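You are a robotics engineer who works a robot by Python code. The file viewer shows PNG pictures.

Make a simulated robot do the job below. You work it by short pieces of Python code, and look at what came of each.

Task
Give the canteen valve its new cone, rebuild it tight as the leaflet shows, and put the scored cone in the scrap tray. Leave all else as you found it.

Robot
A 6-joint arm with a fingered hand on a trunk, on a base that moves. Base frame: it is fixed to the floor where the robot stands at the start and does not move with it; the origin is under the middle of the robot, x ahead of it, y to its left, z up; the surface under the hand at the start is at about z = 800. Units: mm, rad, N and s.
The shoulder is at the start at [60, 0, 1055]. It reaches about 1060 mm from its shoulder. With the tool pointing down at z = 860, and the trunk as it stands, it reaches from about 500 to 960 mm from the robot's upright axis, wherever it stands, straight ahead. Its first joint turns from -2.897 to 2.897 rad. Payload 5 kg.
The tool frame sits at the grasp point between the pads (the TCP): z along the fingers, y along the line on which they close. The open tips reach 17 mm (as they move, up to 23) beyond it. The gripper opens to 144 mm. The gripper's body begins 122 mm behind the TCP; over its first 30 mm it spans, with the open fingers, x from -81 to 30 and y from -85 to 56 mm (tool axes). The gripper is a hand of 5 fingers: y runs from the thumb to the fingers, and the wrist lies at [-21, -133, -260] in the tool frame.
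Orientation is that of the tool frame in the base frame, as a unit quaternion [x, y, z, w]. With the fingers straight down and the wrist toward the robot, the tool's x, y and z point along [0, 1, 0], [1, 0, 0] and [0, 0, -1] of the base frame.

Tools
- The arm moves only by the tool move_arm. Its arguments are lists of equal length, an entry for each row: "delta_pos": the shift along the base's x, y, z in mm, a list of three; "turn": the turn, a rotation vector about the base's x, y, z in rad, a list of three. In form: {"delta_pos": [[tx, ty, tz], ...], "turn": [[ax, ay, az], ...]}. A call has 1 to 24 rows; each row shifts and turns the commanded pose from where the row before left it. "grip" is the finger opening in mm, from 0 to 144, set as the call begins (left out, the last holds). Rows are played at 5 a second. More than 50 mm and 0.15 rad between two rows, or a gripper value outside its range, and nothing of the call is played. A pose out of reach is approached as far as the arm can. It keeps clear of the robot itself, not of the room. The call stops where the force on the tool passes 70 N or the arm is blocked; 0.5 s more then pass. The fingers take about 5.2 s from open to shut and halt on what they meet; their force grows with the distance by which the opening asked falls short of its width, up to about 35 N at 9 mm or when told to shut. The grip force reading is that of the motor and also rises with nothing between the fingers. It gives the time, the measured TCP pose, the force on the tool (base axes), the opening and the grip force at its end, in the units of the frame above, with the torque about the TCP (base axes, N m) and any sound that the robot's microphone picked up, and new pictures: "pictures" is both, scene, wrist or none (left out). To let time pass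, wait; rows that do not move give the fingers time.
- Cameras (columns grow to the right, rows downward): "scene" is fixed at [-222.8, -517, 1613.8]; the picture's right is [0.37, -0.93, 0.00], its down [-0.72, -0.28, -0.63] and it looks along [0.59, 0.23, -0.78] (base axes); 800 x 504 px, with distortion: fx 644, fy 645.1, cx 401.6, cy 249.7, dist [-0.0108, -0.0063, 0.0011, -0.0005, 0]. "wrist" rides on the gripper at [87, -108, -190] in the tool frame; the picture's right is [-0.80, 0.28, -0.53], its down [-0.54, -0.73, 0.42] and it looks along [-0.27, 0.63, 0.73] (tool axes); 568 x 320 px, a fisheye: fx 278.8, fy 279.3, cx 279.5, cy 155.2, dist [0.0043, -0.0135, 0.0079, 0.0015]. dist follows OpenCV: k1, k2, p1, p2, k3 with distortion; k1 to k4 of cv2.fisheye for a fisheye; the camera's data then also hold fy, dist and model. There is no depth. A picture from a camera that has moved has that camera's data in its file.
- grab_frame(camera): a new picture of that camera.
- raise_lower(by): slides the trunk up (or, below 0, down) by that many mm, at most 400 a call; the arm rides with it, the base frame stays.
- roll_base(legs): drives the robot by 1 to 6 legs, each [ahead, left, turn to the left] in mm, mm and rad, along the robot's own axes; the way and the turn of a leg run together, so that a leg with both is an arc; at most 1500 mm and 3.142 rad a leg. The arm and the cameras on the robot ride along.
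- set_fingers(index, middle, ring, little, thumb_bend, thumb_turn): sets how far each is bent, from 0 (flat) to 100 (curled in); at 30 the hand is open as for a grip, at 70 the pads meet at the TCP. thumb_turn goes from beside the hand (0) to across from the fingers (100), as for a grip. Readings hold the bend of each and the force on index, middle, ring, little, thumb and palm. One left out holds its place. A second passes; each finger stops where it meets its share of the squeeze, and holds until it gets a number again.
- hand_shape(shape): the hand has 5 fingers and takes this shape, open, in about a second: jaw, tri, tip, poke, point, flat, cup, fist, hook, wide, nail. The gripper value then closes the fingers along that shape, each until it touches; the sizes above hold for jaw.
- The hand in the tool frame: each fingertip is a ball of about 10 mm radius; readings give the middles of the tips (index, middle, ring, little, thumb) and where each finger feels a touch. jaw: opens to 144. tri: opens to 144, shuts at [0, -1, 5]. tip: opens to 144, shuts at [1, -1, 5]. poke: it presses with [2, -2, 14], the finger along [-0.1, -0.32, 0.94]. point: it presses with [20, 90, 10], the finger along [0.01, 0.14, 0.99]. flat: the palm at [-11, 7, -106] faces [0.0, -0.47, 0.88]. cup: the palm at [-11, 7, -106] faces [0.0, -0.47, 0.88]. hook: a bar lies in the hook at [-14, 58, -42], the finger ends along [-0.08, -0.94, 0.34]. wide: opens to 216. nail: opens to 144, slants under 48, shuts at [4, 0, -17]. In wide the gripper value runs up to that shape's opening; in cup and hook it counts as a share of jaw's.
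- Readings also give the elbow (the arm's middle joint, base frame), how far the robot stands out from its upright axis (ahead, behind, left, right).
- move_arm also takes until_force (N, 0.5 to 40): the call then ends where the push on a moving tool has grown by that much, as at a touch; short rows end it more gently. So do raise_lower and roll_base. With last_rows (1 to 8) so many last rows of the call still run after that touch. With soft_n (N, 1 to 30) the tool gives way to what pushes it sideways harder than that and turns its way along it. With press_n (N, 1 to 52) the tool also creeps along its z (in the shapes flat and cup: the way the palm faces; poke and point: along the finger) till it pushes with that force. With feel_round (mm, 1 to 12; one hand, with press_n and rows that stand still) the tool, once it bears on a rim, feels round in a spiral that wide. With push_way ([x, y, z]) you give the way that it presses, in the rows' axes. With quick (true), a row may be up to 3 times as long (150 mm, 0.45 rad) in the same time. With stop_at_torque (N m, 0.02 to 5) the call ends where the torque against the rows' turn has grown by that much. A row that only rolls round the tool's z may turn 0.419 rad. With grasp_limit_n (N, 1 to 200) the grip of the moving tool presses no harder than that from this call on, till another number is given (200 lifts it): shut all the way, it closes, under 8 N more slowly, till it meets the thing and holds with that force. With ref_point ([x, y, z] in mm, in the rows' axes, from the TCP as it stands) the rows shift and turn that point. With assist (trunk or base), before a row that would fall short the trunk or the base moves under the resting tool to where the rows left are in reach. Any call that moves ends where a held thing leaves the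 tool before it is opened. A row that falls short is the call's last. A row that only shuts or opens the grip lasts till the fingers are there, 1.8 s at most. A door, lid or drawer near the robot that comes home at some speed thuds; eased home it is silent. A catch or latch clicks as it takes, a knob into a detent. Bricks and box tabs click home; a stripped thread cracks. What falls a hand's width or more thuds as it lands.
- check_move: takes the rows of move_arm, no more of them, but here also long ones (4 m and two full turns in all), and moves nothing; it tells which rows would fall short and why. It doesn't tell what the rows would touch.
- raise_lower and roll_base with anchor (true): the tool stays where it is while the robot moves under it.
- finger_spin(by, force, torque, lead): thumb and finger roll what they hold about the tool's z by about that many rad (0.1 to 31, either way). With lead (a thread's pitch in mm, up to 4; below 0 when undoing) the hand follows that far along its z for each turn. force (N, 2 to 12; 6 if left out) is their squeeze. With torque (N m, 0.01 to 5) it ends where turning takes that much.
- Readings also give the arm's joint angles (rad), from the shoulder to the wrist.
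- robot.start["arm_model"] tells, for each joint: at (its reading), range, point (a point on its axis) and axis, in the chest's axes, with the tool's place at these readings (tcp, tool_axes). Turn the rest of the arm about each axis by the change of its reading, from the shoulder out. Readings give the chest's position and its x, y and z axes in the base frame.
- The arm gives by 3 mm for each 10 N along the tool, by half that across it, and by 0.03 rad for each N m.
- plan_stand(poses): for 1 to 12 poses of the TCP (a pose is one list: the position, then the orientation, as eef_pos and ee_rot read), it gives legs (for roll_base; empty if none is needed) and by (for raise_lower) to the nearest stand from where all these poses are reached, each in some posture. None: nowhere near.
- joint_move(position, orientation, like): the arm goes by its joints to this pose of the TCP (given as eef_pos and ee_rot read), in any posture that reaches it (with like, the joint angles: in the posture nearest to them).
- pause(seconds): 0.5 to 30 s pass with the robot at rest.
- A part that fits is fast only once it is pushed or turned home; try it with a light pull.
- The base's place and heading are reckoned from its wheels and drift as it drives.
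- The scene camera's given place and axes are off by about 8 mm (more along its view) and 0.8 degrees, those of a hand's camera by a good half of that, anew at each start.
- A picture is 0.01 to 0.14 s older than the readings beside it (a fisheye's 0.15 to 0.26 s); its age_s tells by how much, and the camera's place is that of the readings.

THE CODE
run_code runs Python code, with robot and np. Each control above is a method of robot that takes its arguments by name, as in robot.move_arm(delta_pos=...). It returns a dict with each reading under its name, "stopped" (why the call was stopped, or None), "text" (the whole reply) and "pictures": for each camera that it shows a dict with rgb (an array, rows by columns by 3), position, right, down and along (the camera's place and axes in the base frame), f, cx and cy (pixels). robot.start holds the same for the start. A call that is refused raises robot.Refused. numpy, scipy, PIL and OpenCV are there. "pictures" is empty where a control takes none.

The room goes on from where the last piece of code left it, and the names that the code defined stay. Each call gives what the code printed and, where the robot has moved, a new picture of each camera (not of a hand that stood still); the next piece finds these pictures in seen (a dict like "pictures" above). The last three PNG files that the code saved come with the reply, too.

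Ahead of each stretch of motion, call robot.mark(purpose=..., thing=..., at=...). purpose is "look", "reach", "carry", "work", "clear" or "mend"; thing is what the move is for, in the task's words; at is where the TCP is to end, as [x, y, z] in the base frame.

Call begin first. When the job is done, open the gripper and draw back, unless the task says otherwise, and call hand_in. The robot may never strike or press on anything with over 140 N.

Request:
begin()

```text
The code runs in /workdir/runs/start0.
clock: 0.0
eef_pos: [294.1, -404.5, 1095.1]
ee_rot: [0.707, 0.707, 0.0, 0.0]
contact_force: [0.3, 0.5, 0.3]
wrist_torque: [0.03, 0.0, -0.01]
width: 143.8
gripper_force: 0.0
shape: jaw
bend: [30.0, 30.0, 30.0, 30.0, 30.0, 97.0]
finger forces: [0.0, 0.0, 0.0, 0.0, 0.1, 0.1]
fingertips: [[9.5, 80.9, 5.3], [-16.4, 82.6, 6.3], [-39.1, 83.4, 0.0], [-61.0, 79.7, -25.8], [-0.4, -83.0, 3.1]]
joint angles: [1.34, -0.033, 0.0, 1.827, 0.232, 1.491, -1.957]
elbow: [65.5, -26.5, 1409.3]
trunk travel left (down, up): [-464.0, 126.0]
robot x, y, heading: [-3.2, -1.8, 0.001]
stands out: [401.0, 319.0, 319.0, 493.0]
chest position: [-0.1, -0.4, 1054.9]
chest axes: [[1.0, 0.0, 0.0], [0.0, 1.0, 0.0006], [0.0, -0.0006, 1.0]]
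at 0 s; pictures: scene, wrist
```

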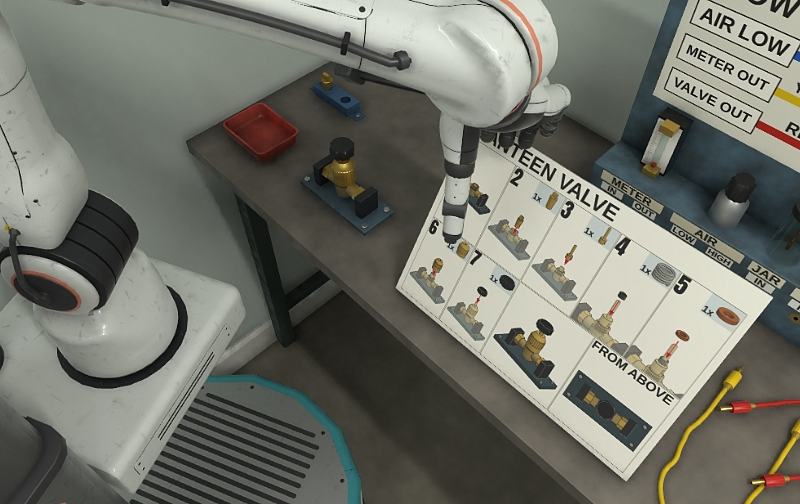

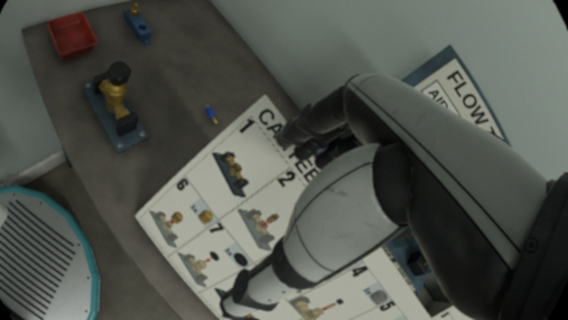

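```python
from PIL import Image
import cv2
print(robot.start.keys())
for k,v in robot.start.items():
    if k not in('pictures','text'): print(k,v)
S=robot.start['pictures']['scene'];W=robot.start['pictures']['wrist']
for p in (S,W): print({k:v for k,v in p.items() if k!='rgb'})
def crop(p,box,s,name):
    rgb=p['rgb'] if isinstance(p,dict) else p
    im=Image.fromarray(np.asarray(rgb).astype(np.uint8)).crop(box)
    im=im.resize((int(im.width*s),int(im.height*s)),Image.BICUBIC); im.save(name)
crop(S,(390,130,780,490),3.5,'a.png')
crop(S,(210,60,410,250),6,'b.png')
crop(W,(0,0,400,320),3.5,'c.png')
```

```text
dict_keys(['stopped', 'text', 'clock', 'eef_pos', 'ee_rot', 'contact_force', 'wrist_torque', 'width', 'gripper_force', 'shape', 'bend', 'finger forces', 'fingertips', 'joint angles', 'elbow', 'trunk travel left (down, up)', 'robot x, y, heading', 'stands out', 'chest position', 'chest axes', 'pictures', 'arm_model'])
stopped None
clock 0.0
eef_pos [294.1, -404.5, 1095.1]
ee_rot [0.707, 0.707, 0.0, 0.0]
contact_force [0.3, 0.5, 0.3]
wrist_torque [0.03, 0.0, -0.01]
width 143.8
gripper_force 0.0
shape jaw
bend [30.0, 30.0, 30.0, 30.0, 30.0, 97.0]
finger forces [0.0, 0.0, 0.0, 0.0, 0.1, 0.1]
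fingertips [[9.5, 80.9, 5.3], [-16.4, 82.6, 6.3], [-39.1, 83.4, 0.0], [-61.0, 79.7, -25.8], [-0.4, -83.0, 3.1]]
joint angles [1.34, -0.033, 0.0, 1.827, 0.232, 1.491, -1.957]
elbow [65.5, -26.5, 1409.3]
trunk travel left (down, up) [-464.0, 126.0]
robot x, y, heading [-3.2, -1.8, 0.001]
stands out [401.0, 319.0, 319.0, 493.0]
chest position [-0.1, -0.4, 1054.9]
chest axes [[1.0, 0.0, 0.0], [0.0, 1.0, 0.0006], [0.0, -0.0006, 1.0]]
arm_model {'at': [1.34041, -0.03351, 0.0, 1.82684, 0.23161, 1.49069, -1.95599], 'range': [[-2.86234, 2.86234], [-1.46608, 2.05949], [0.0, 0.0], [0.03491, 2.56563], [-2.86234, 2.86234], [-2.86234, 2.86234], [-3.00197, 3.00197]], 'point': [[60.0, 0.5, -171.4], [60.0, 0.6, 0.2], [59.2, 4.2, 106.3], [66.3, -25.7, 355.1], [97.5, -158.8, 364.4], [159.6, -423.7, 303.0], [201.7, -423.8, 247.1]], 'axis': [[0.0, -0.0006, -1.0], [0.9736, 0.2283, -0.0002], [0.0, 0.0, 0.0], [0.9736, 0.2283, -0.0002], [0.2227, -0.9497, -0.22], [0.942, -0.3252, 0.0837], [0.6018, -0.0005, -0.7987]], 'slides': [False, False, False, False, False, False, False], 'tcp': [292.9, -402.6, 42.8], 'tool_axes': [[-0.0001, 1.0, -0.0007], [1.0, 0.0001, 0.0], [0.0, -0.0007, -1.0]]}
{'position': array([-222.8, -517. , 1613.8]), 'right': array([ 0.3657, -0.9307,  0.    ]), 'down': array([-0.7233, -0.2842, -0.6294]), 'along': array([ 0.5858,  0.2301, -0.7771]), 'f': 644.0, 'cx': 401.6, 'cy': 249.7, 'fy': 645.1, 'dist': array([-0.0108, -0.0063,  0.0011, -0.0005,  0.    ]), 'model': 'radial', 'age_s': 0.121}
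{'position': array([ 186.5, -315.7, 1285.2]), 'right': array([ 0.2832, -0.796 ,  0.5351]), 'down': array([-0.7247, -0.5429, -0.4242]), 'along': array([ 0.6281, -0.2676, -0.7306]), 'f': 278.8, 'cx': 279.5, 'cy': 155.2, 'fy': 279.3, 'dist': array([ 0.0043, -0.0135,  0.0079,  0.0015]), 'model': 'fisheye', 'age_s': 0.215}
at 0 s; pictures: a.png, b.png, c.png
```

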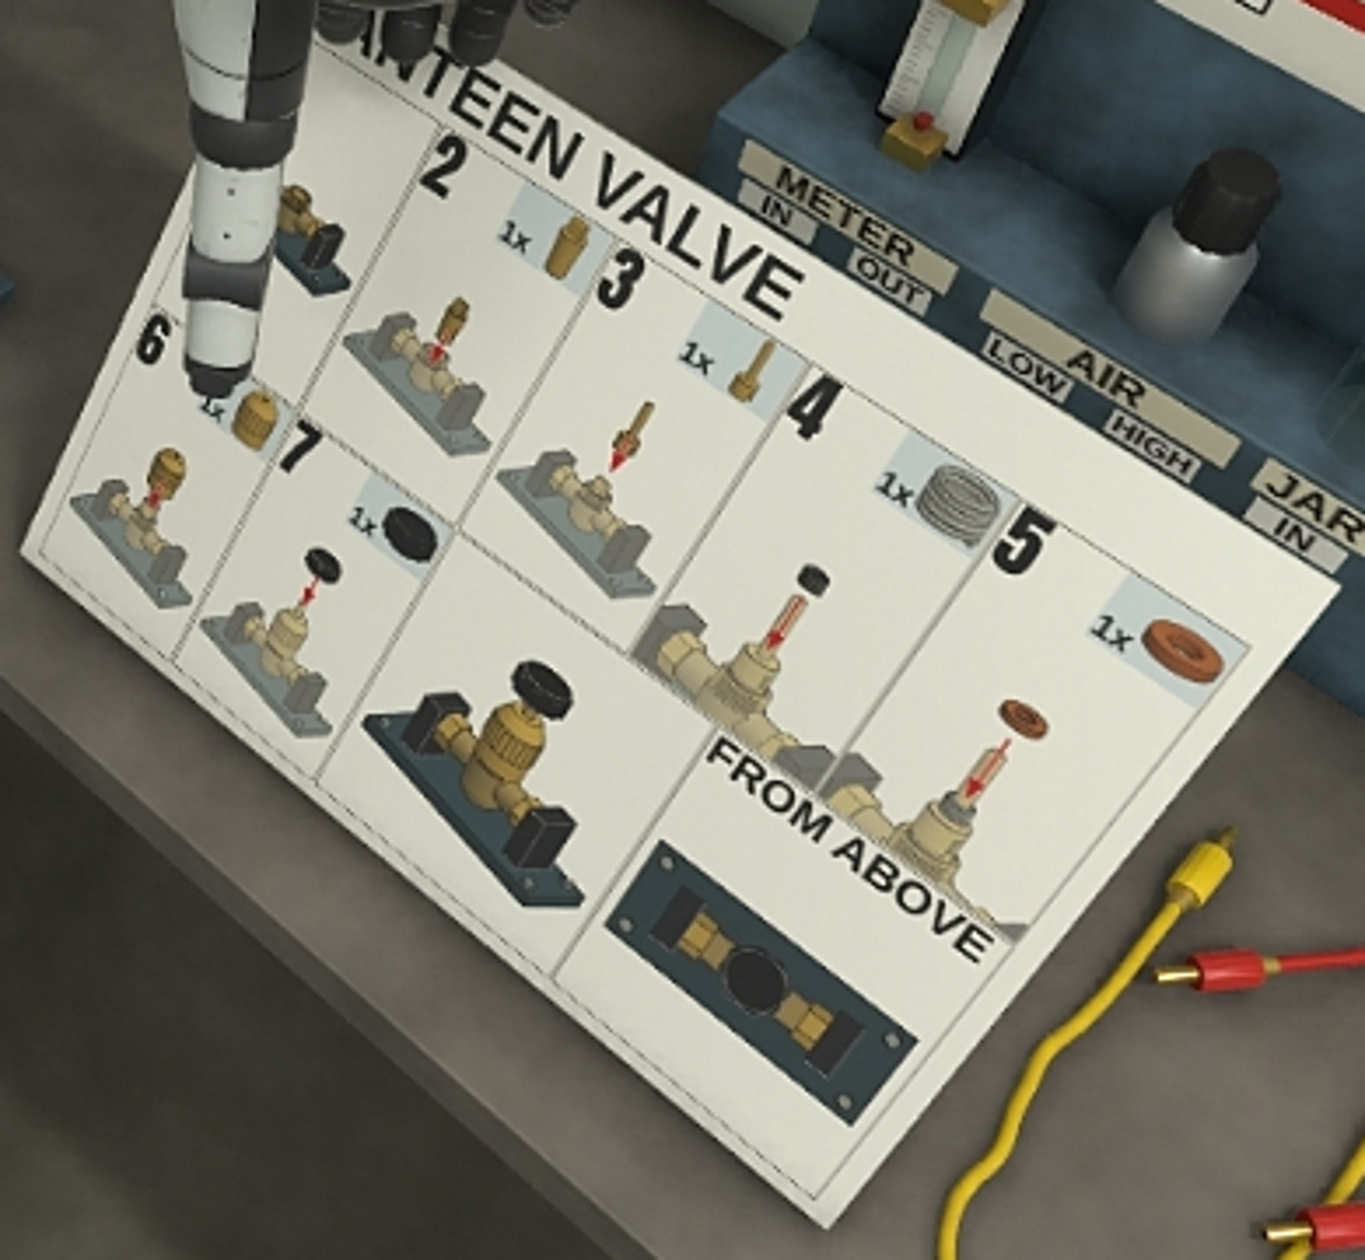

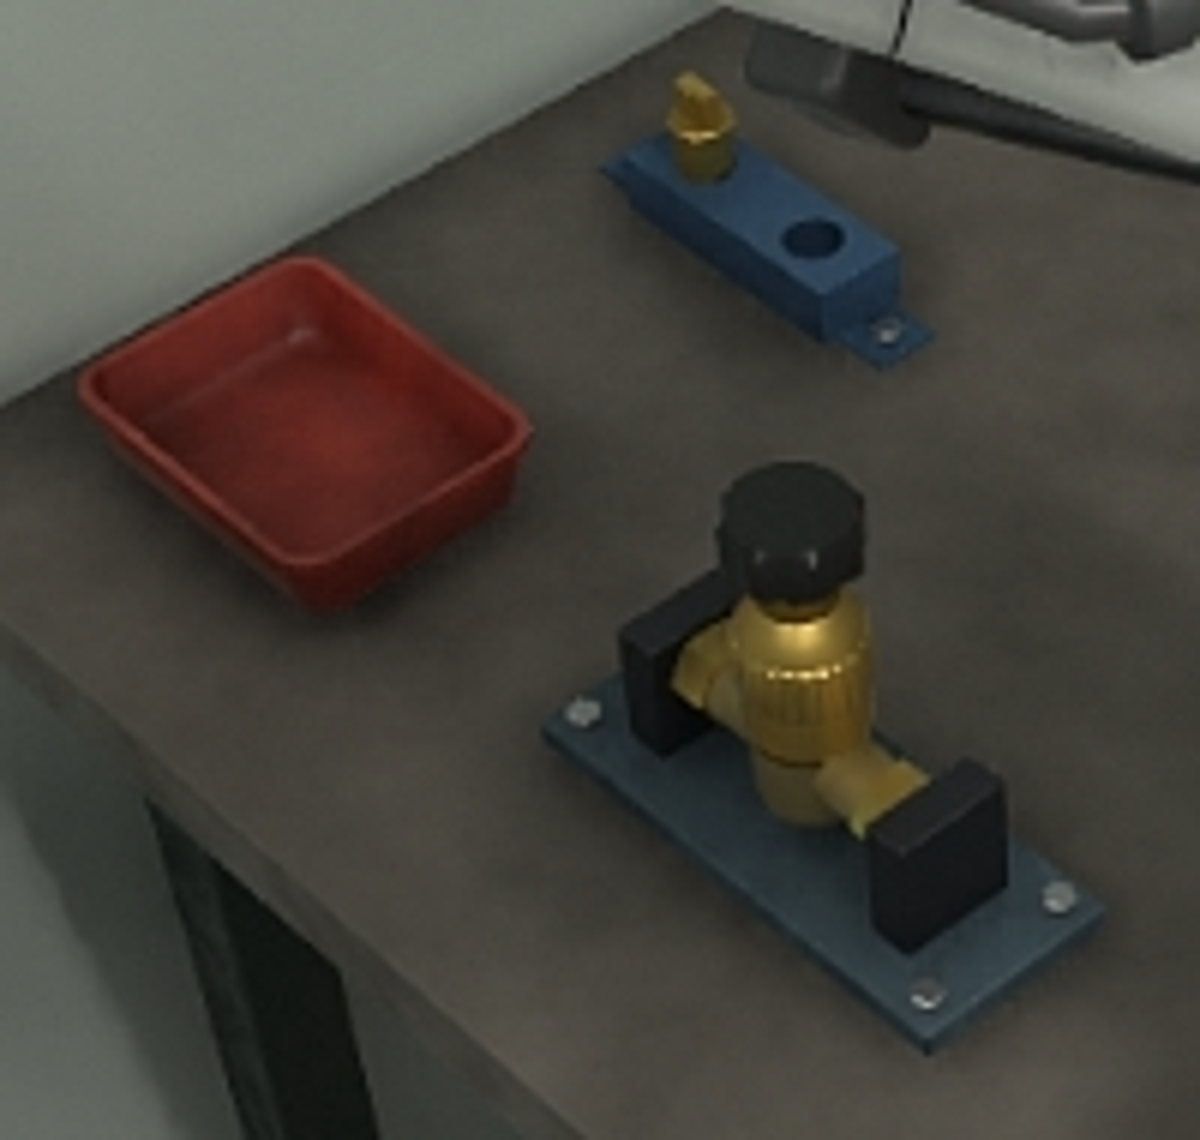

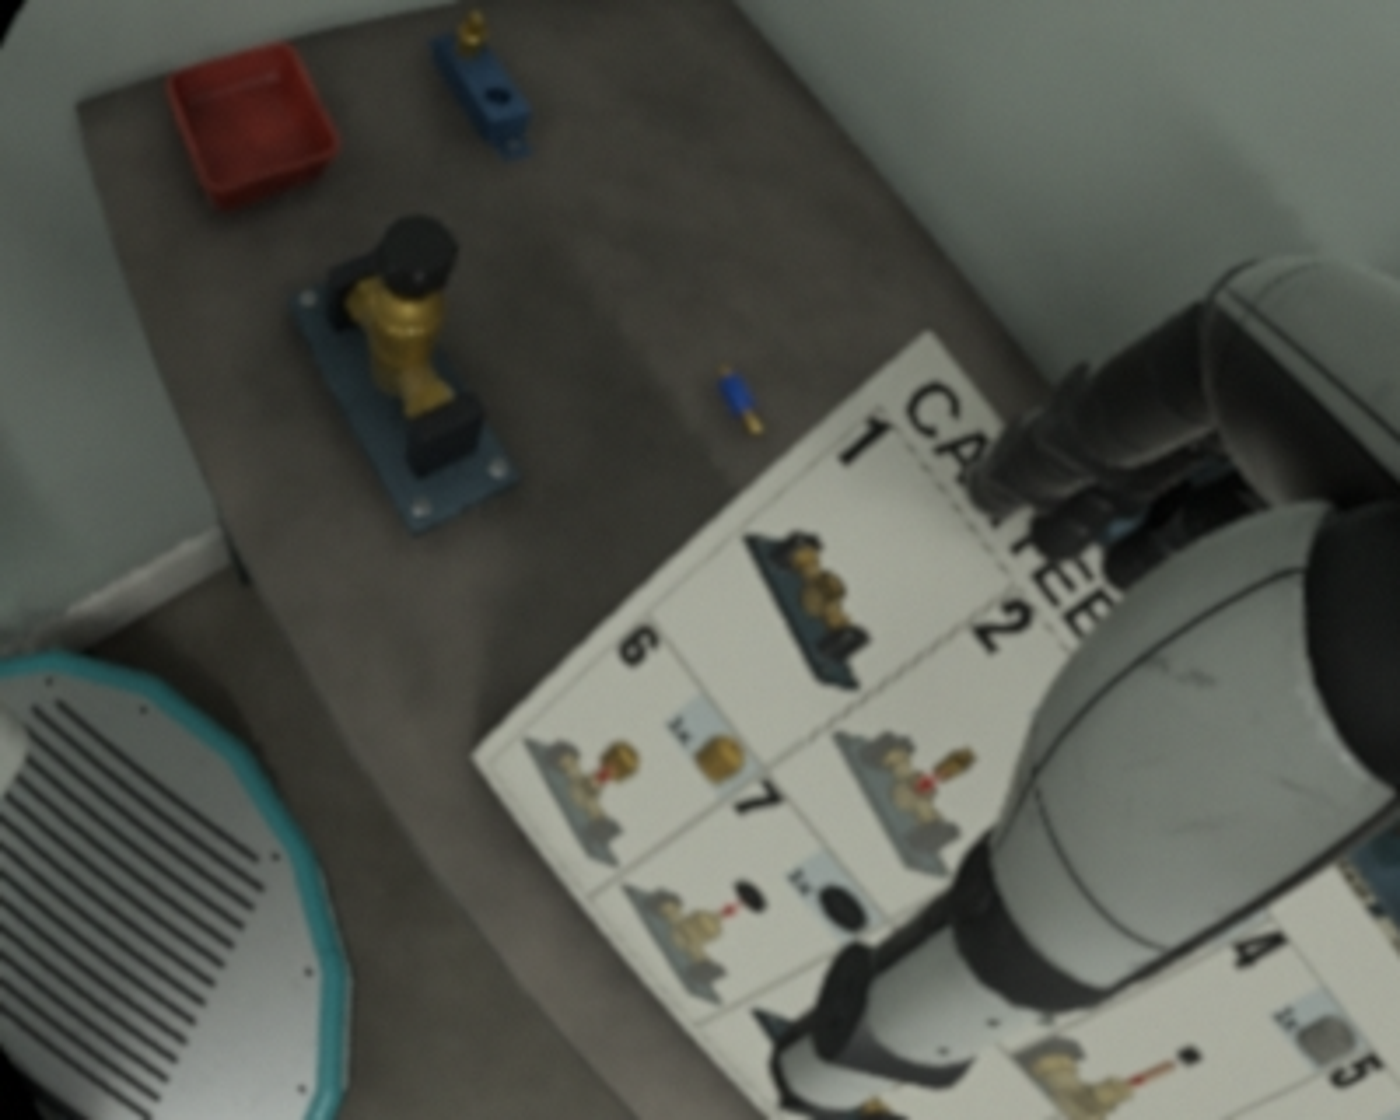

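```python
from scipy.spatial.transform import Rotation as Rot
from scipy.optimize import least_squares
def camR(p): return np.array([p['right'],p['down'],p['along']]).T
def K(p): return np.array([[p['f'],0,p['cx']],[0,p['fy'],p['cy']],[0,0,1.]])
def ray(p,uv):
    pt=np.array(uv,float).reshape(1,1,2)
    if p['model']=='fisheye': q=cv2.fisheye.undistortPoints(pt,K(p),np.array(p['dist'],float))
    else: q=cv2.undistortPoints(pt,K(p),np.array(p['dist'],float))
    d=camR(p)@np.array([q[0,0,0],q[0,0,1],1.]); return np.array(p['position'],float),d/np.linalg.norm(d)
def proj(p,X):
    X=np.atleast_2d(np.array(X,float)); c=(X-p['position'])@camR(p)
    if p['model']=='fisheye':
        r=np.hypot(c[:,0],c[:,1])+1e-9; th=np.arctan2(r,c[:,2]); k=p['dist']
        td=th*(1+k[0]*th**2+k[1]*th**4+k[2]*th**6+k[3]*th**8)
        return np.stack([p['f']*td*c[:,0]/r+p['cx'],p['fy']*td*c[:,1]/r+p['cy']],1)
    return cv2.projectPoints(c,np.zeros(3),np.zeros(3),K(p),np.array(p['dist'],float))[0][:,0]
def onz(p,uv,z):
    o,d=ray(p,uv); return o+d*(z-o[2])/d[2]
def tri(*obs):
    A=np.zeros((3,3));b=np.zeros(3);rs=[]
    for p,uv in obs:
        o,d=ray(p,uv);M=np.eye(3)-np.outer(d,d);A+=M;b+=M@o;rs.append((M,o))
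    X=np.linalg.solve(A,b); return X.round(1),[round(float(np.linalg.norm(M@(X-o))),1) for M,o in rs]
np.set_printoptions(precision=3,suppress=True)
sb=lambda x,y:(210+x/6-.5,60+y/6-.5); wc=lambda x,y:(x/3.5-.5,y/3.5-.5)
pairs={'screw near-left':((583,712),(307,298)),'screw near-right':((927,993),(421,506)),'screw far right':((1058,897),(499,468)),
'knob top':((793,508),(420,245)),'hole':((813,238),(498,96)),'holder screw':((887,331),(514,147)),'cone tip':((695,85),(476,17)),'table corner':((-140,490),(77,103))}
for k,(a,b) in pairs.items(): print(k,tri((S,sb(*a)),(W,wc(*b))))
print('tray',[onz(S,sb(*a),830) for a in [(80,385),(305,255),(535,428),(305,570)]])
print('plug',onz(W,wc(738,395),805))
print('leaflet',tri((S,(396,288)),(W,wc(472,757))), onz(S,(626,480),800))
crop(S,(470,160,640,310),8,'a.png')
crop(S,(560,230,760,410),7,'b.png')
crop(S,(395,215,575,400),7,'c.png')
```

```text
screw near-left (array([438.1, -82.8, 851.7]), [3.9, 3.9])
screw near-right (array([ 397. , -202.3,  823.6]), [5.0, 5.0])
screw far right (array([ 442. , -222.4,  823.2]), [4.9, 4.9])
knob top (array([ 429.7, -159.1,  958.2]), [4.1, 4.1])
hole (array([ 510.1, -131.2,  976.5]), [2.7, 2.7])
holder screw (array([ 566.1, -120.7,  899.2]), [4.3, 4.3])
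cone tip (array([538.5, -86.9, 989.3]), [1.8, 1.8])
table corner (array([454.7, 165.9, 838.2]), [0.8, 0.8])
tray [array([527.315, 135.606, 830.   ]), array([608.928, 102.019, 830.   ]), array([560.73 ,  -5.439, 830.   ]), array([478.881,  28.849, 830.   ])]
plug [ 588.698 -302.954  805.   ]
leaflet (array([ 308.4, -293.4,  808.1]), [5.4, 5.4]) [ 146.583 -676.827  800.   ]
at 0 s; pictures: a.png, b.png, c.png
```

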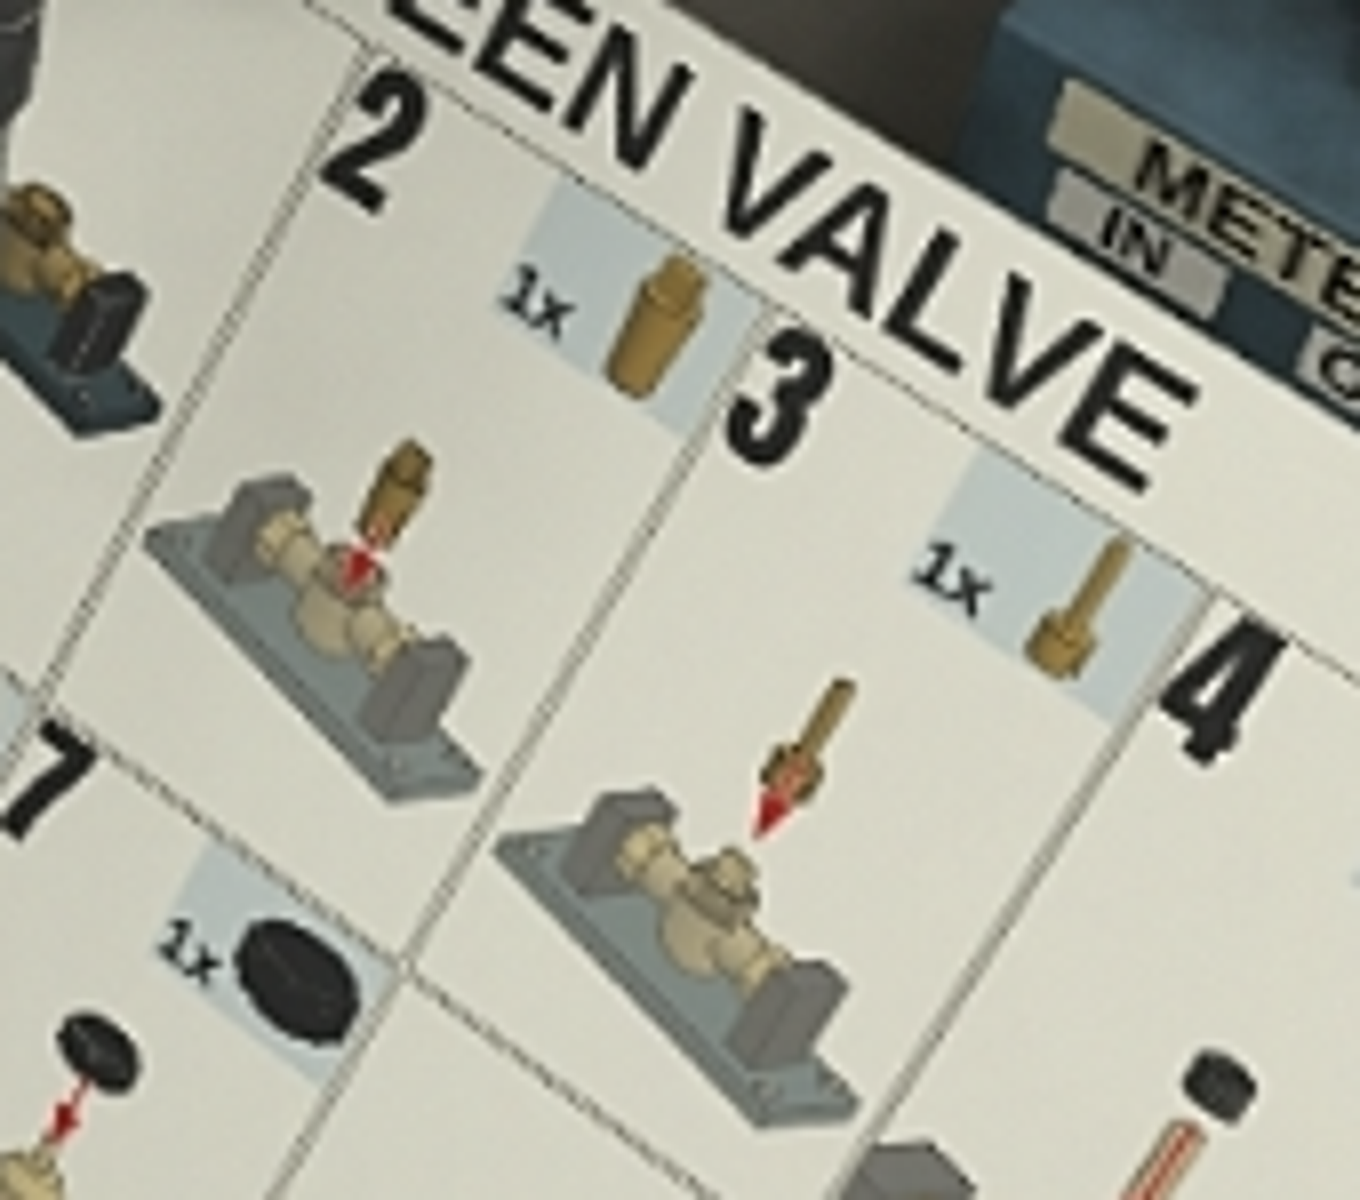

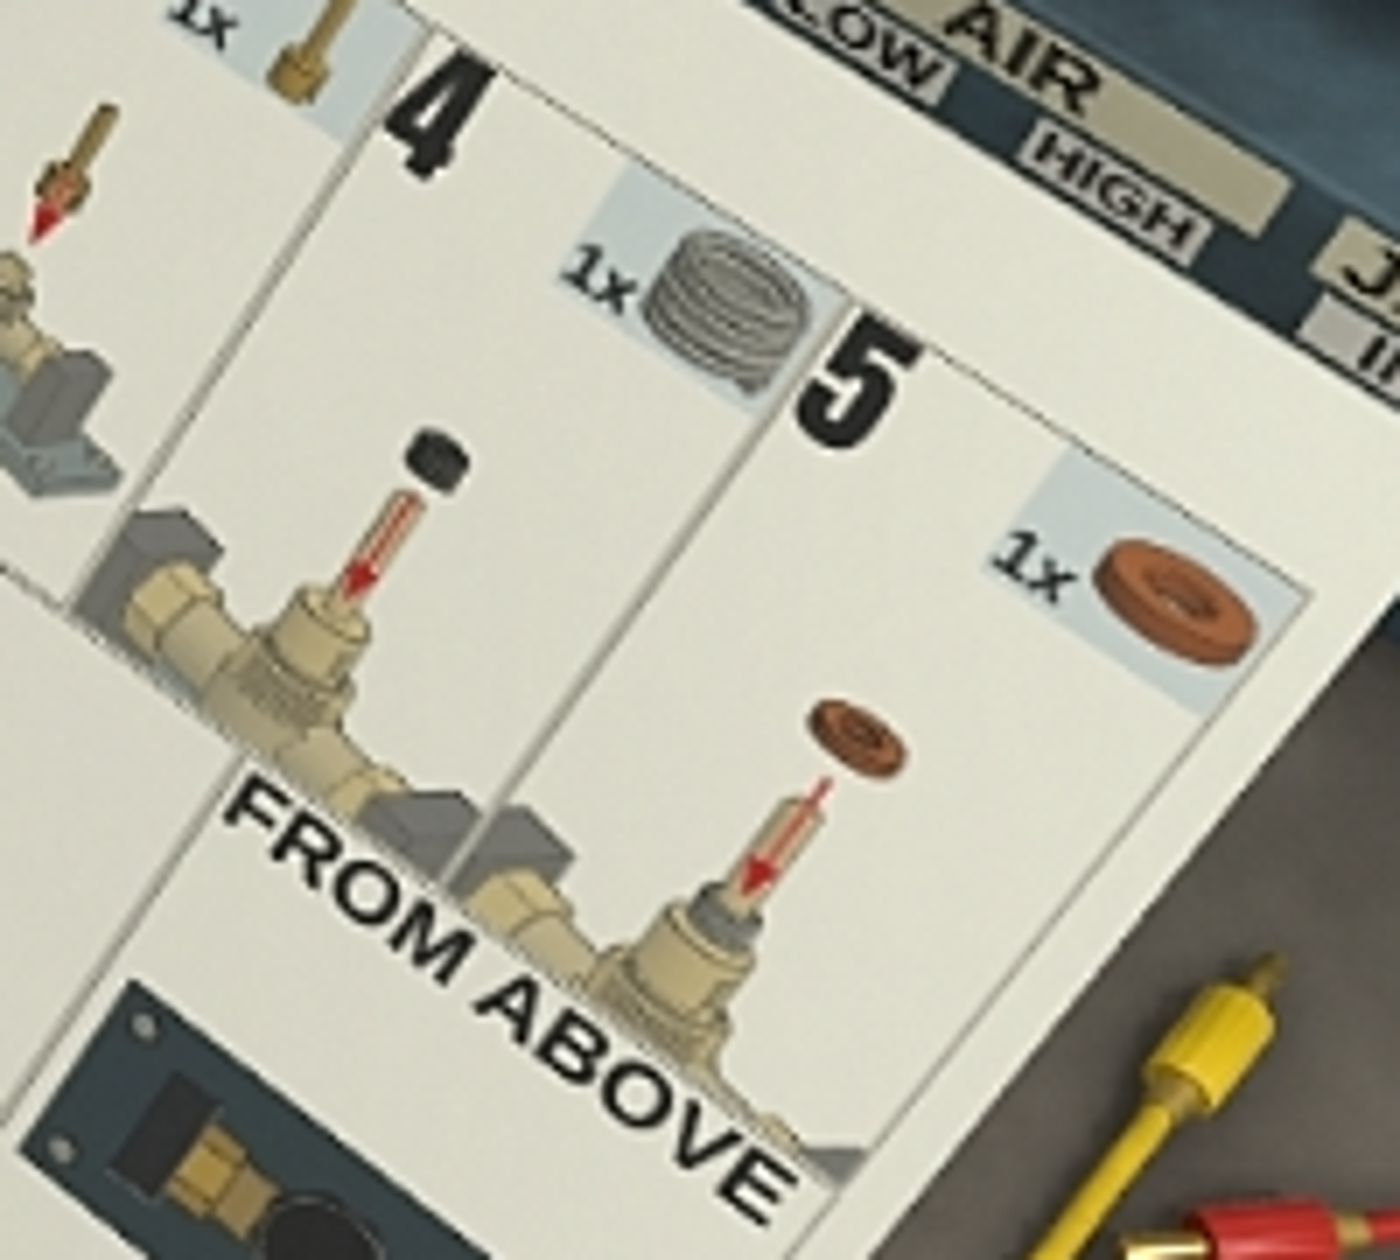

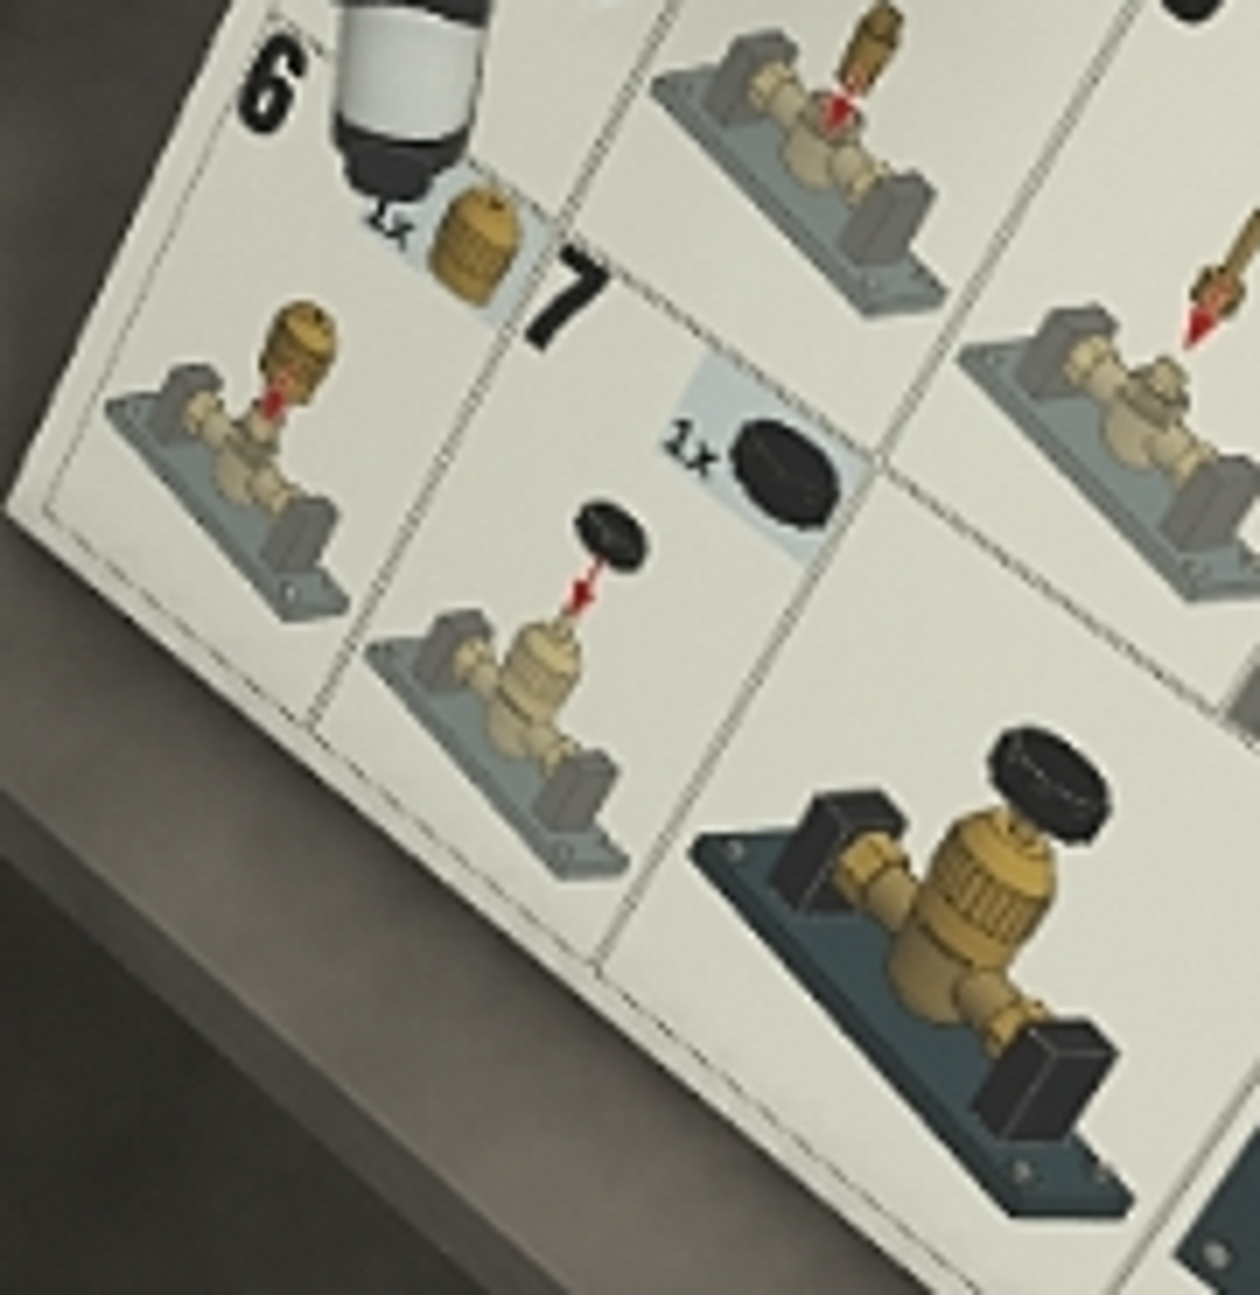

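```python
for k,z in [('screw near-left',808),('screw near-right',808),('screw far right',808),('holder screw',804),('table corner',800),('hole',825),('cone tip',860),('knob top',925)]:
    a,b=pairs[k]; print(k,onz(S,sb(*a),z),onz(W,wc(*b),z))
print('corners',[onz(S,a,800) for a in [(187,141),(331,61),(400,300),(590,490)]])
print('W corners',[onz(W,wc(*a),800) for a in [(77,103),(735,0),(1050,380),(330,700)]])
print('leaflet top',[ (z,onz(W,wc(930,330),z),onz(S,(772,297),z)) for z in (800,850,900,950)])
def top(p,x0,x1,y0,y1,z,s):
    xs=np.arange(x1,x0,-1/s);ys=np.arange(y1,y0,-1/s)
    XX,YY=np.meshgrid(xs,ys,indexing='ij')
    uv=proj(p,np.stack([XX.ravel(),YY.ravel(),np.full(XX.size,z)],1)).astype(np.float32).reshape(XX.shape+(2,))
    im=cv2.remap(np.asarray(p['rgb']).astype(np.uint8),uv[...,0],uv[...,1],cv2.INTER_CUBIC)
    return im
def grid(im,x0,x1,y0,y1,s,st):
    im=im.copy()
    for x in np.arange(np.ceil(x0/st)*st,x1,st):
        for y in np.arange(np.ceil(y0/st)*st,y1,st):
            cv2.drawMarker(im,(int((y1-y)*s),int((x1-x)*s)),(0,255,255),cv2.MARKER_CROSS,5,1)
        cv2.putText(im,'%d'%x,(0,int((x1-x)*s)),0,.4,(0,255,255))
    for y in np.arange(np.ceil(y0/st)*st,y1,st): cv2.putText(im,'%d'%y,(int((y1-y)*s)-10,12),0,.4,(0,255,255))
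    return im
for n,p in (('a',S),('b',W)):
    Image.fromarray(grid(top(p,250,850,-500,250,800,1.6),250,850,-500,250,1.6,50)).save(n+'.png')
```

```text
screw near-left [474.638 -62.534 808.   ] [464.395 -54.458 808.   ]
screw near-right [ 410.873 -200.965  808.   ] [ 402.292 -193.623  808.   ]
screw far right [ 457.45  -221.049  808.   ] [ 447.893 -214.904  808.   ]
holder screw [671.136 -73.1   804.   ] [659.777 -66.976 804.   ]
table corner [487.123 198.439 800.   ] [478.316 208.133 800.   ]
hole [681.979 -43.27  825.   ] [671.517 -36.003 825.   ]
cone tip [699.379   3.951 860.   ] [688.689  10.818 860.   ]
knob top [ 462.056 -145.756  925.   ] [ 454.696 -138.31   925.   ]
corners [array([488.095, 197.233, 800.   ]), array([817.643,  53.649, 800.   ]), array([ 297.795, -309.893,  800.   ]), array([ 117.555, -636.76 ,  800.   ])]
W corners [array([478.316, 208.133, 800.   ]), array([984.999, -71.787, 800.   ]), array([ 791.472, -497.988,  800.   ]), array([ 290.944, -212.824,  800.   ])]
leaflet top [(800, array([ 753.451, -392.244,  800.   ]), array([ 512.865, -842.007,  800.   ])), (850, array([ 695.026, -384.356,  850.   ]), array([ 467.666, -822.039,  850.   ])), (900, array([ 636.602, -376.468,  900.   ]), array([ 422.466, -802.07 ,  900.   ])), (950, array([ 578.177, -368.58 ,  950.   ]), array([ 377.267, -782.102,  950.   ]))]
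at 0 s; pictures: a.png, b.png
```

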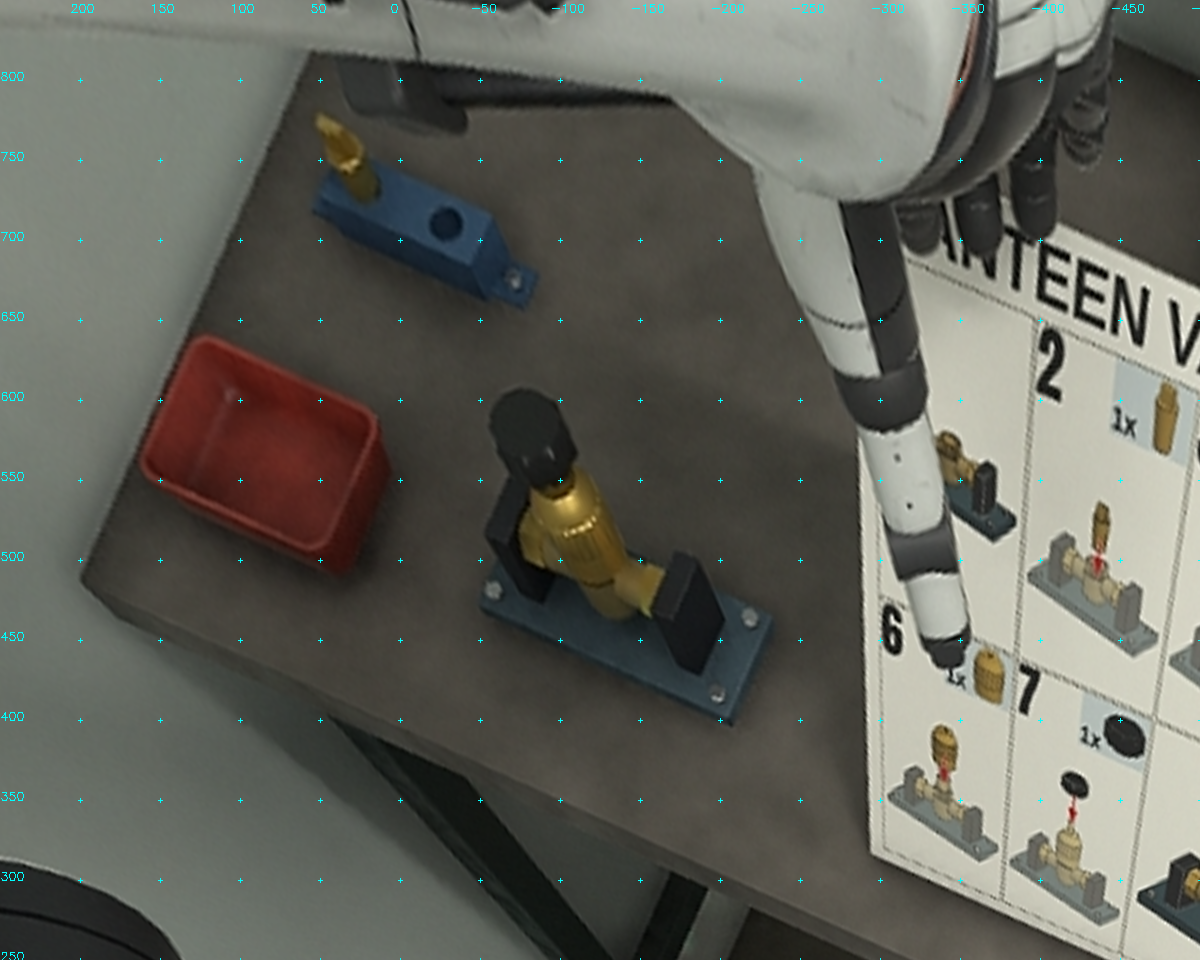

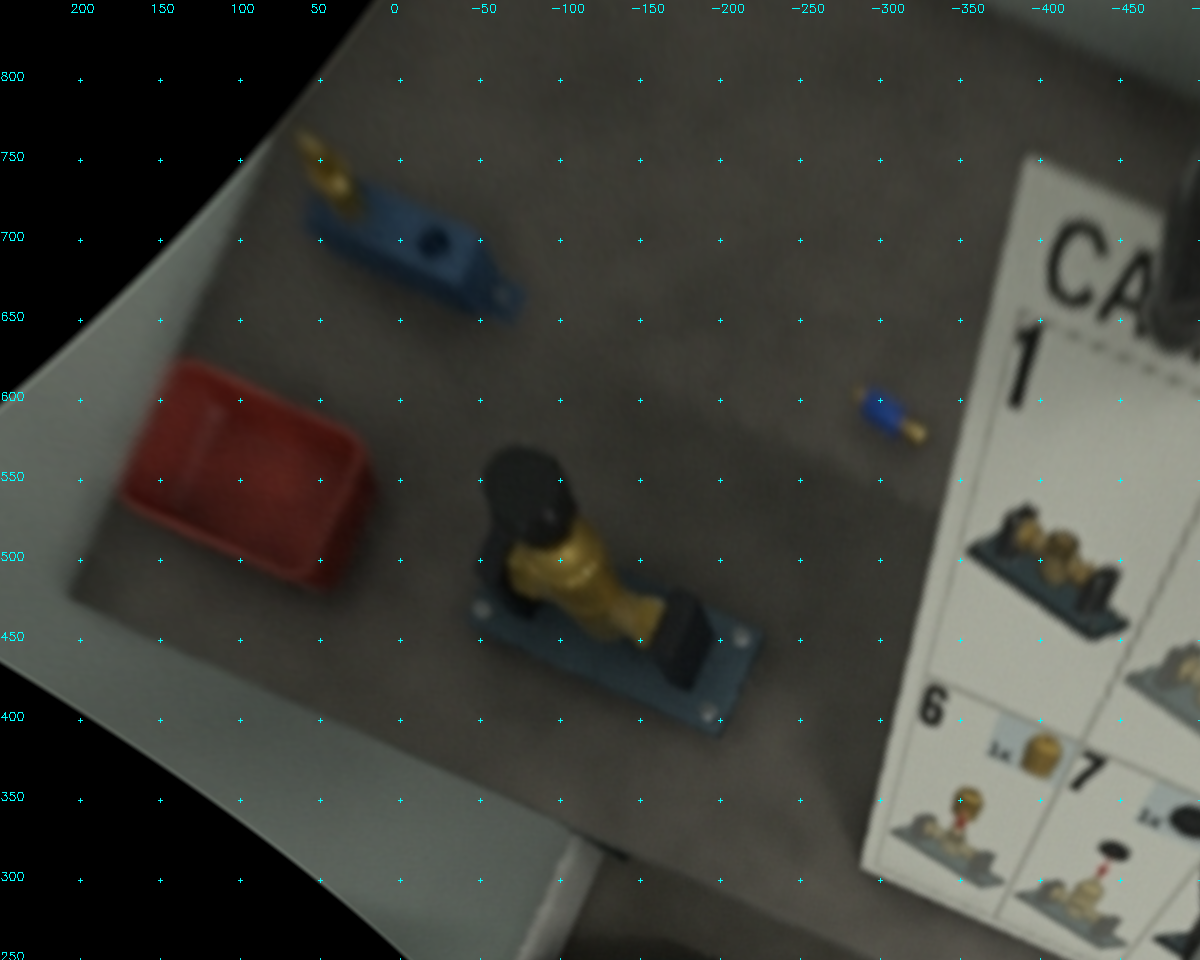

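```python
print('wall',[onz(S,a,0) for a in [(222,375),(275,343),(330,297)]])
R0=Rot.from_quat([0.70710678,0.70710678,0,0])
def Ry(psi): return Rot.from_rotvec([0,0,psi])*R0
P0=np.array(robot.start['eef_pos'])
for name,P in [('valve',(460,-138,870)),('valve up',(460,-138,990)),('holder',(690,5,850)),('tray',(540,70,840)),('park',(570,-160,815))]:
    for d in (-120,-90,-60,-24,0,30,66,90,120):
        r=robot.check_move(delta_pos=[list(np.array(P)-P0)],turn=[[0,0,np.radians(d)]])
        print(name,d,r['text'][:260].replace('\n',' | '))
```

```text
ve up -120 would fall short: row 1 (row 1: the arm would meet the robot's body; short by 205.0 mm and 1.309 rad; another posture of the arm reaches the last pose; with assist the robot looks for a place from which the rows are in reach) | fingertips at the last pose, as no
valve up -90 would fall short: row 1 (row 1: the arm would meet the robot's body; short by 187.0 mm and 0.89 rad; another posture of the arm reaches the last pose; with assist the robot looks for a place from which the rows are in reach) | fingertips at the last pose, as now
valve up -60 would fall short: row 1 (row 1: the arm would meet the robot's body; short by 159.0 mm and 0.506 rad; another posture of the arm reaches the last pose; with assist the robot looks for a place from which the rows are in reach) | fingertips at the last pose, as no
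valve up -24 every row is in reach | fingertips at the last pose, as now bent (base frame): [[536.0, -161.0, 987.0], [527.0, -185.0, 986.0], [519.0, -206.0, 992.0], [507.0, -225.0, 1018.0], [383.0, -103.0, 989.0]]
valve up 0 every row is in reach | fingertips at the last pose, as now bent (base frame): [[540.0, -128.0, 987.0], [541.0, -153.0, 986.0], [542.0, -176.0, 992.0], [539.0, -198.0, 1018.0], [376.0, -137.0, 989.0]]
valve up 30 every row is in reach | fingertips at the last pose, as now bent (base frame): [[524.0, -88.0, 987.0], [538.0, -110.0, 986.0], [550.0, -129.0, 992.0], [559.0, -150.0, 1018.0], [387.0, -178.0, 989.0]]
valve up 66 every row is in reach | fingertips at the last pose, as now bent (base frame): [[484.0, -59.0, 987.0], [507.0, -68.0, 986.0], [528.0, -77.0, 992.0], [547.0, -88.0, 1018.0], [425.0, -213.0, 989.0]]
valve up 90 every row is in reach | fingertips at the last pose, as now bent (base frame): [[450.0, -56.0, 987.0], [475.0, -55.0, 986.0], [498.0, -54.0, 992.0], [520.0, -57.0, 1018.0], [459.0, -220.0, 989.0]]
valve up 120 would fall short: row 1 (row 1: joint 6 at its end (1 is at the shoulder); short by 85.0 mm and 0.559 rad; another posture of the arm reaches the last pose; with assist the robot looks for a place from which the rows are in reach) | fingertips at the last pose, 
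holder -120 every row is in reach | fingertips at the last pose, as now bent (base frame): [[656.0, -68.0, 847.0], [634.0, -57.0, 846.0], [614.0, -46.0, 852.0], [596.0, -33.0, 878.0], [730.0, 78.0, 849.0]]
holder -90 every row is in reach | fingertips at the last pose, as now bent (base frame): [[698.0, -75.0, 847.0], [673.0, -76.0, 846.0], [650.0, -77.0, 852.0], [628.0, -74.0, 878.0], [689.0, 89.0, 849.0]]
holder -60 every row is in reach | fingertips at the last pose, as now bent (base frame): [[737.0, -59.0, 847.0], [716.0, -73.0, 846.0], [697.0, -85.0, 852.0], [676.0, -94.0, 878.0], [647.0, 78.0, 849.0]]
holder -24 every row is in reach | fingertips at the last pose, as now bent (base frame): [[766.0, -18.0, 847.0], [757.0, -42.0, 846.0], [749.0, -63.0, 852.0], [737.0, -82.0, 878.0], [613.0, 40.0, 849.0]]
holder 0 every row is in reach | fingertips at the last pose, as now bent (base frame): [[770.0, 15.0, 847.0], [771.0, -10.0, 846.0], [772.0, -33.0, 852.0], [769.0, -55.0, 878.0], [606.0, 6.0, 849.0]]
holder 30 every row is in reach | fingertips at the last pose, as now bent (base frame): [[754.0, 55.0, 847.0], [768.0, 33.0, 846.0], [780.0, 14.0, 852.0], [789.0, -7.0, 878.0], [617.0, -35.0, 849.0]]
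holder 66 every row is in reach | fingertips at the last pose, as now bent (base frame): [[714.0, 84.0, 847.0], [737.0, 75.0, 846.0], [758.0, 66.0, 852.0], [777.0, 55.0, 878.0], [655.0, -70.0, 849.0]]
holder 90 every row is in reach | fingertips at the last pose, as now bent (base frame): [[680.0, 87.0, 847.0], [705.0, 88.0, 846.0], [728.0, 89.0, 852.0], [750.0, 86.0, 878.0], [689.0, -77.0, 849.0]]
holder 120 every row is in reach | fingertips at the last pose, as now bent (base frame): [[640.0, 72.0, 847.0], [662.0, 85.0, 846.0], [681.0, 98.0, 852.0], [702.0, 106.0, 878.0], [730.0, -66.0, 849.0]]
tray -120 would fall short: row 1 (row 1: the arm would meet the robot's body; short by 437.0 mm and 1.553 rad; another posture of the arm reaches the last pose; with assist the robot looks for a place from which the rows are in reach) | fingertips at the last pose, as no
tray -90 would fall short: row 1 (row 1: the arm would meet the robot's body; short by 416.0 mm and 1.1 rad; another posture of the arm reaches the last pose; with assist the robot looks for a place from which the rows are in reach) | fingertips at the last pose, as now 
tray -60 would fall short: row 1 (row 1: the arm would meet the robot's body; short by 378.0 mm and 0.663 rad; another posture of the arm reaches the last pose; with assist the robot looks for a place from which the rows are in reach) | fingertips at the last pose, as no
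tray -24 every row is in reach | fingertips at the last pose, as now bent (base frame): [[616.0, 47.0, 837.0], [607.0, 23.0, 836.0], [599.0, 2.0, 842.0], [587.0, -17.0, 868.0], [463.0, 105.0, 839.0]]
tray 0 every row is in reach | fingertips at the last pose, as now bent (base frame): [[620.0, 80.0, 837.0], [621.0, 55.0, 836.0], [622.0, 32.0, 842.0], [619.0, 10.0, 868.0], [456.0, 71.0, 839.0]]
tray 30 every row is in reach | fingertips at the last pose, as now bent (base frame): [[604.0, 120.0, 837.0], [618.0, 98.0, 836.0], [630.0, 79.0, 842.0], [639.0, 58.0, 868.0], [467.0, 30.0, 839.0]]
tray 66 every row is in reach | fingertips at the last pose, as now bent (base frame): [[564.0, 149.0, 837.0], [587.0, 140.0, 836.0], [608.0, 131.0, 842.0], [627.0, 120.0, 868.0], [505.0, -5.0, 839.0]]
tray 90 every row is in reach | fingertips at the last pose, as now bent (base frame): [[530.0, 152.0, 837.0], [555.0, 153.0, 836.0], [578.0, 154.0, 842.0], [600.0, 151.0, 868.0], [539.0, -12.0, 839.0]]
tray 120 every row is in reach | fingertips at the last pose, as now bent (base frame): [[490.0, 137.0, 837.0], [512.0, 150.0, 836.0], [531.0, 163.0, 842.0], [552.0, 171.0, 868.0], [580.0, -1.0, 839.0]]
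park -120 every row is in reach | fingertips at the last pose, as now bent (base frame): [[536.0, -233.0, 812.0], [514.0, -222.0, 811.0], [494.0, -211.0, 817.0], [476.0, -198.0, 843.0], [610.0, -87.0, 814.0]]
park -90 every row is in reach | fingertips at the last pose, as now bent (base frame): [[578.0, -240.0, 812.0], [553.0, -241.0, 811.0], [530.0, -242.0, 817.0], [508.0, -239.0, 843.0], [569.0, -76.0, 814.0]]
park -60 every row is in reach | fingertips at the last pose, as now bent (base frame): [[617.0, -224.0, 812.0], [596.0, -238.0, 811.0], [577.0, -250.0, 817.0], [556.0, -259.0, 843.0], [527.0, -87.0, 814.0]]
park -24 would fall short: row 1 (row 1: the arm can't take that pose from this posture; short by 33.0 mm and 0.035 rad; another posture of the arm reaches the last pose; with assist the robot looks for a place from which the rows are in reach) | fingertips at the last p
park 0 every row is in reach | fingertips at the last pose, as now bent (base frame): [[650.0, -150.0, 812.0], [651.0, -175.0, 811.0], [652.0, -198.0, 817.0], [649.0, -220.0, 843.0], [486.0, -159.0, 814.0]]
park 30 every row is in reach | fingertips at the last pose, as now bent (base frame): [[634.0, -110.0, 812.0], [648.0, -132.0, 811.0], [660.0, -151.0, 817.0], [669.0, -172.0, 843.0], [497.0, -200.0, 814.0]]
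park 66 every row is in reach | fingertips at the last pose, as now bent (base frame): [[594.0, -81.0, 812.0], [617.0, -90.0, 811.0], [638.0, -99.0, 817.0], [657.0, -110.0, 843.0], [535.0, -235.0, 814.0]]
park 90 every row is in reach | fingertips at the last pose, as now bent (base frame): [[560.0, -78.0, 812.0], [585.0, -77.0, 811.0], [608.0, -76.0, 817.0], [630.0, -79.0, 843.0], [569.0, -242.0, 814.0]]
park 120 would fall short: row 1 (row 1: joint 6 at its end (1 is at the shoulder); short by 76.0 mm and 0.349 rad; another posture of the arm reaches the last pose; with assist the robot looks for a place from which the rows are in reach) | fingertips at the last pose,
at 0 s; pictures: scene, wrist
```

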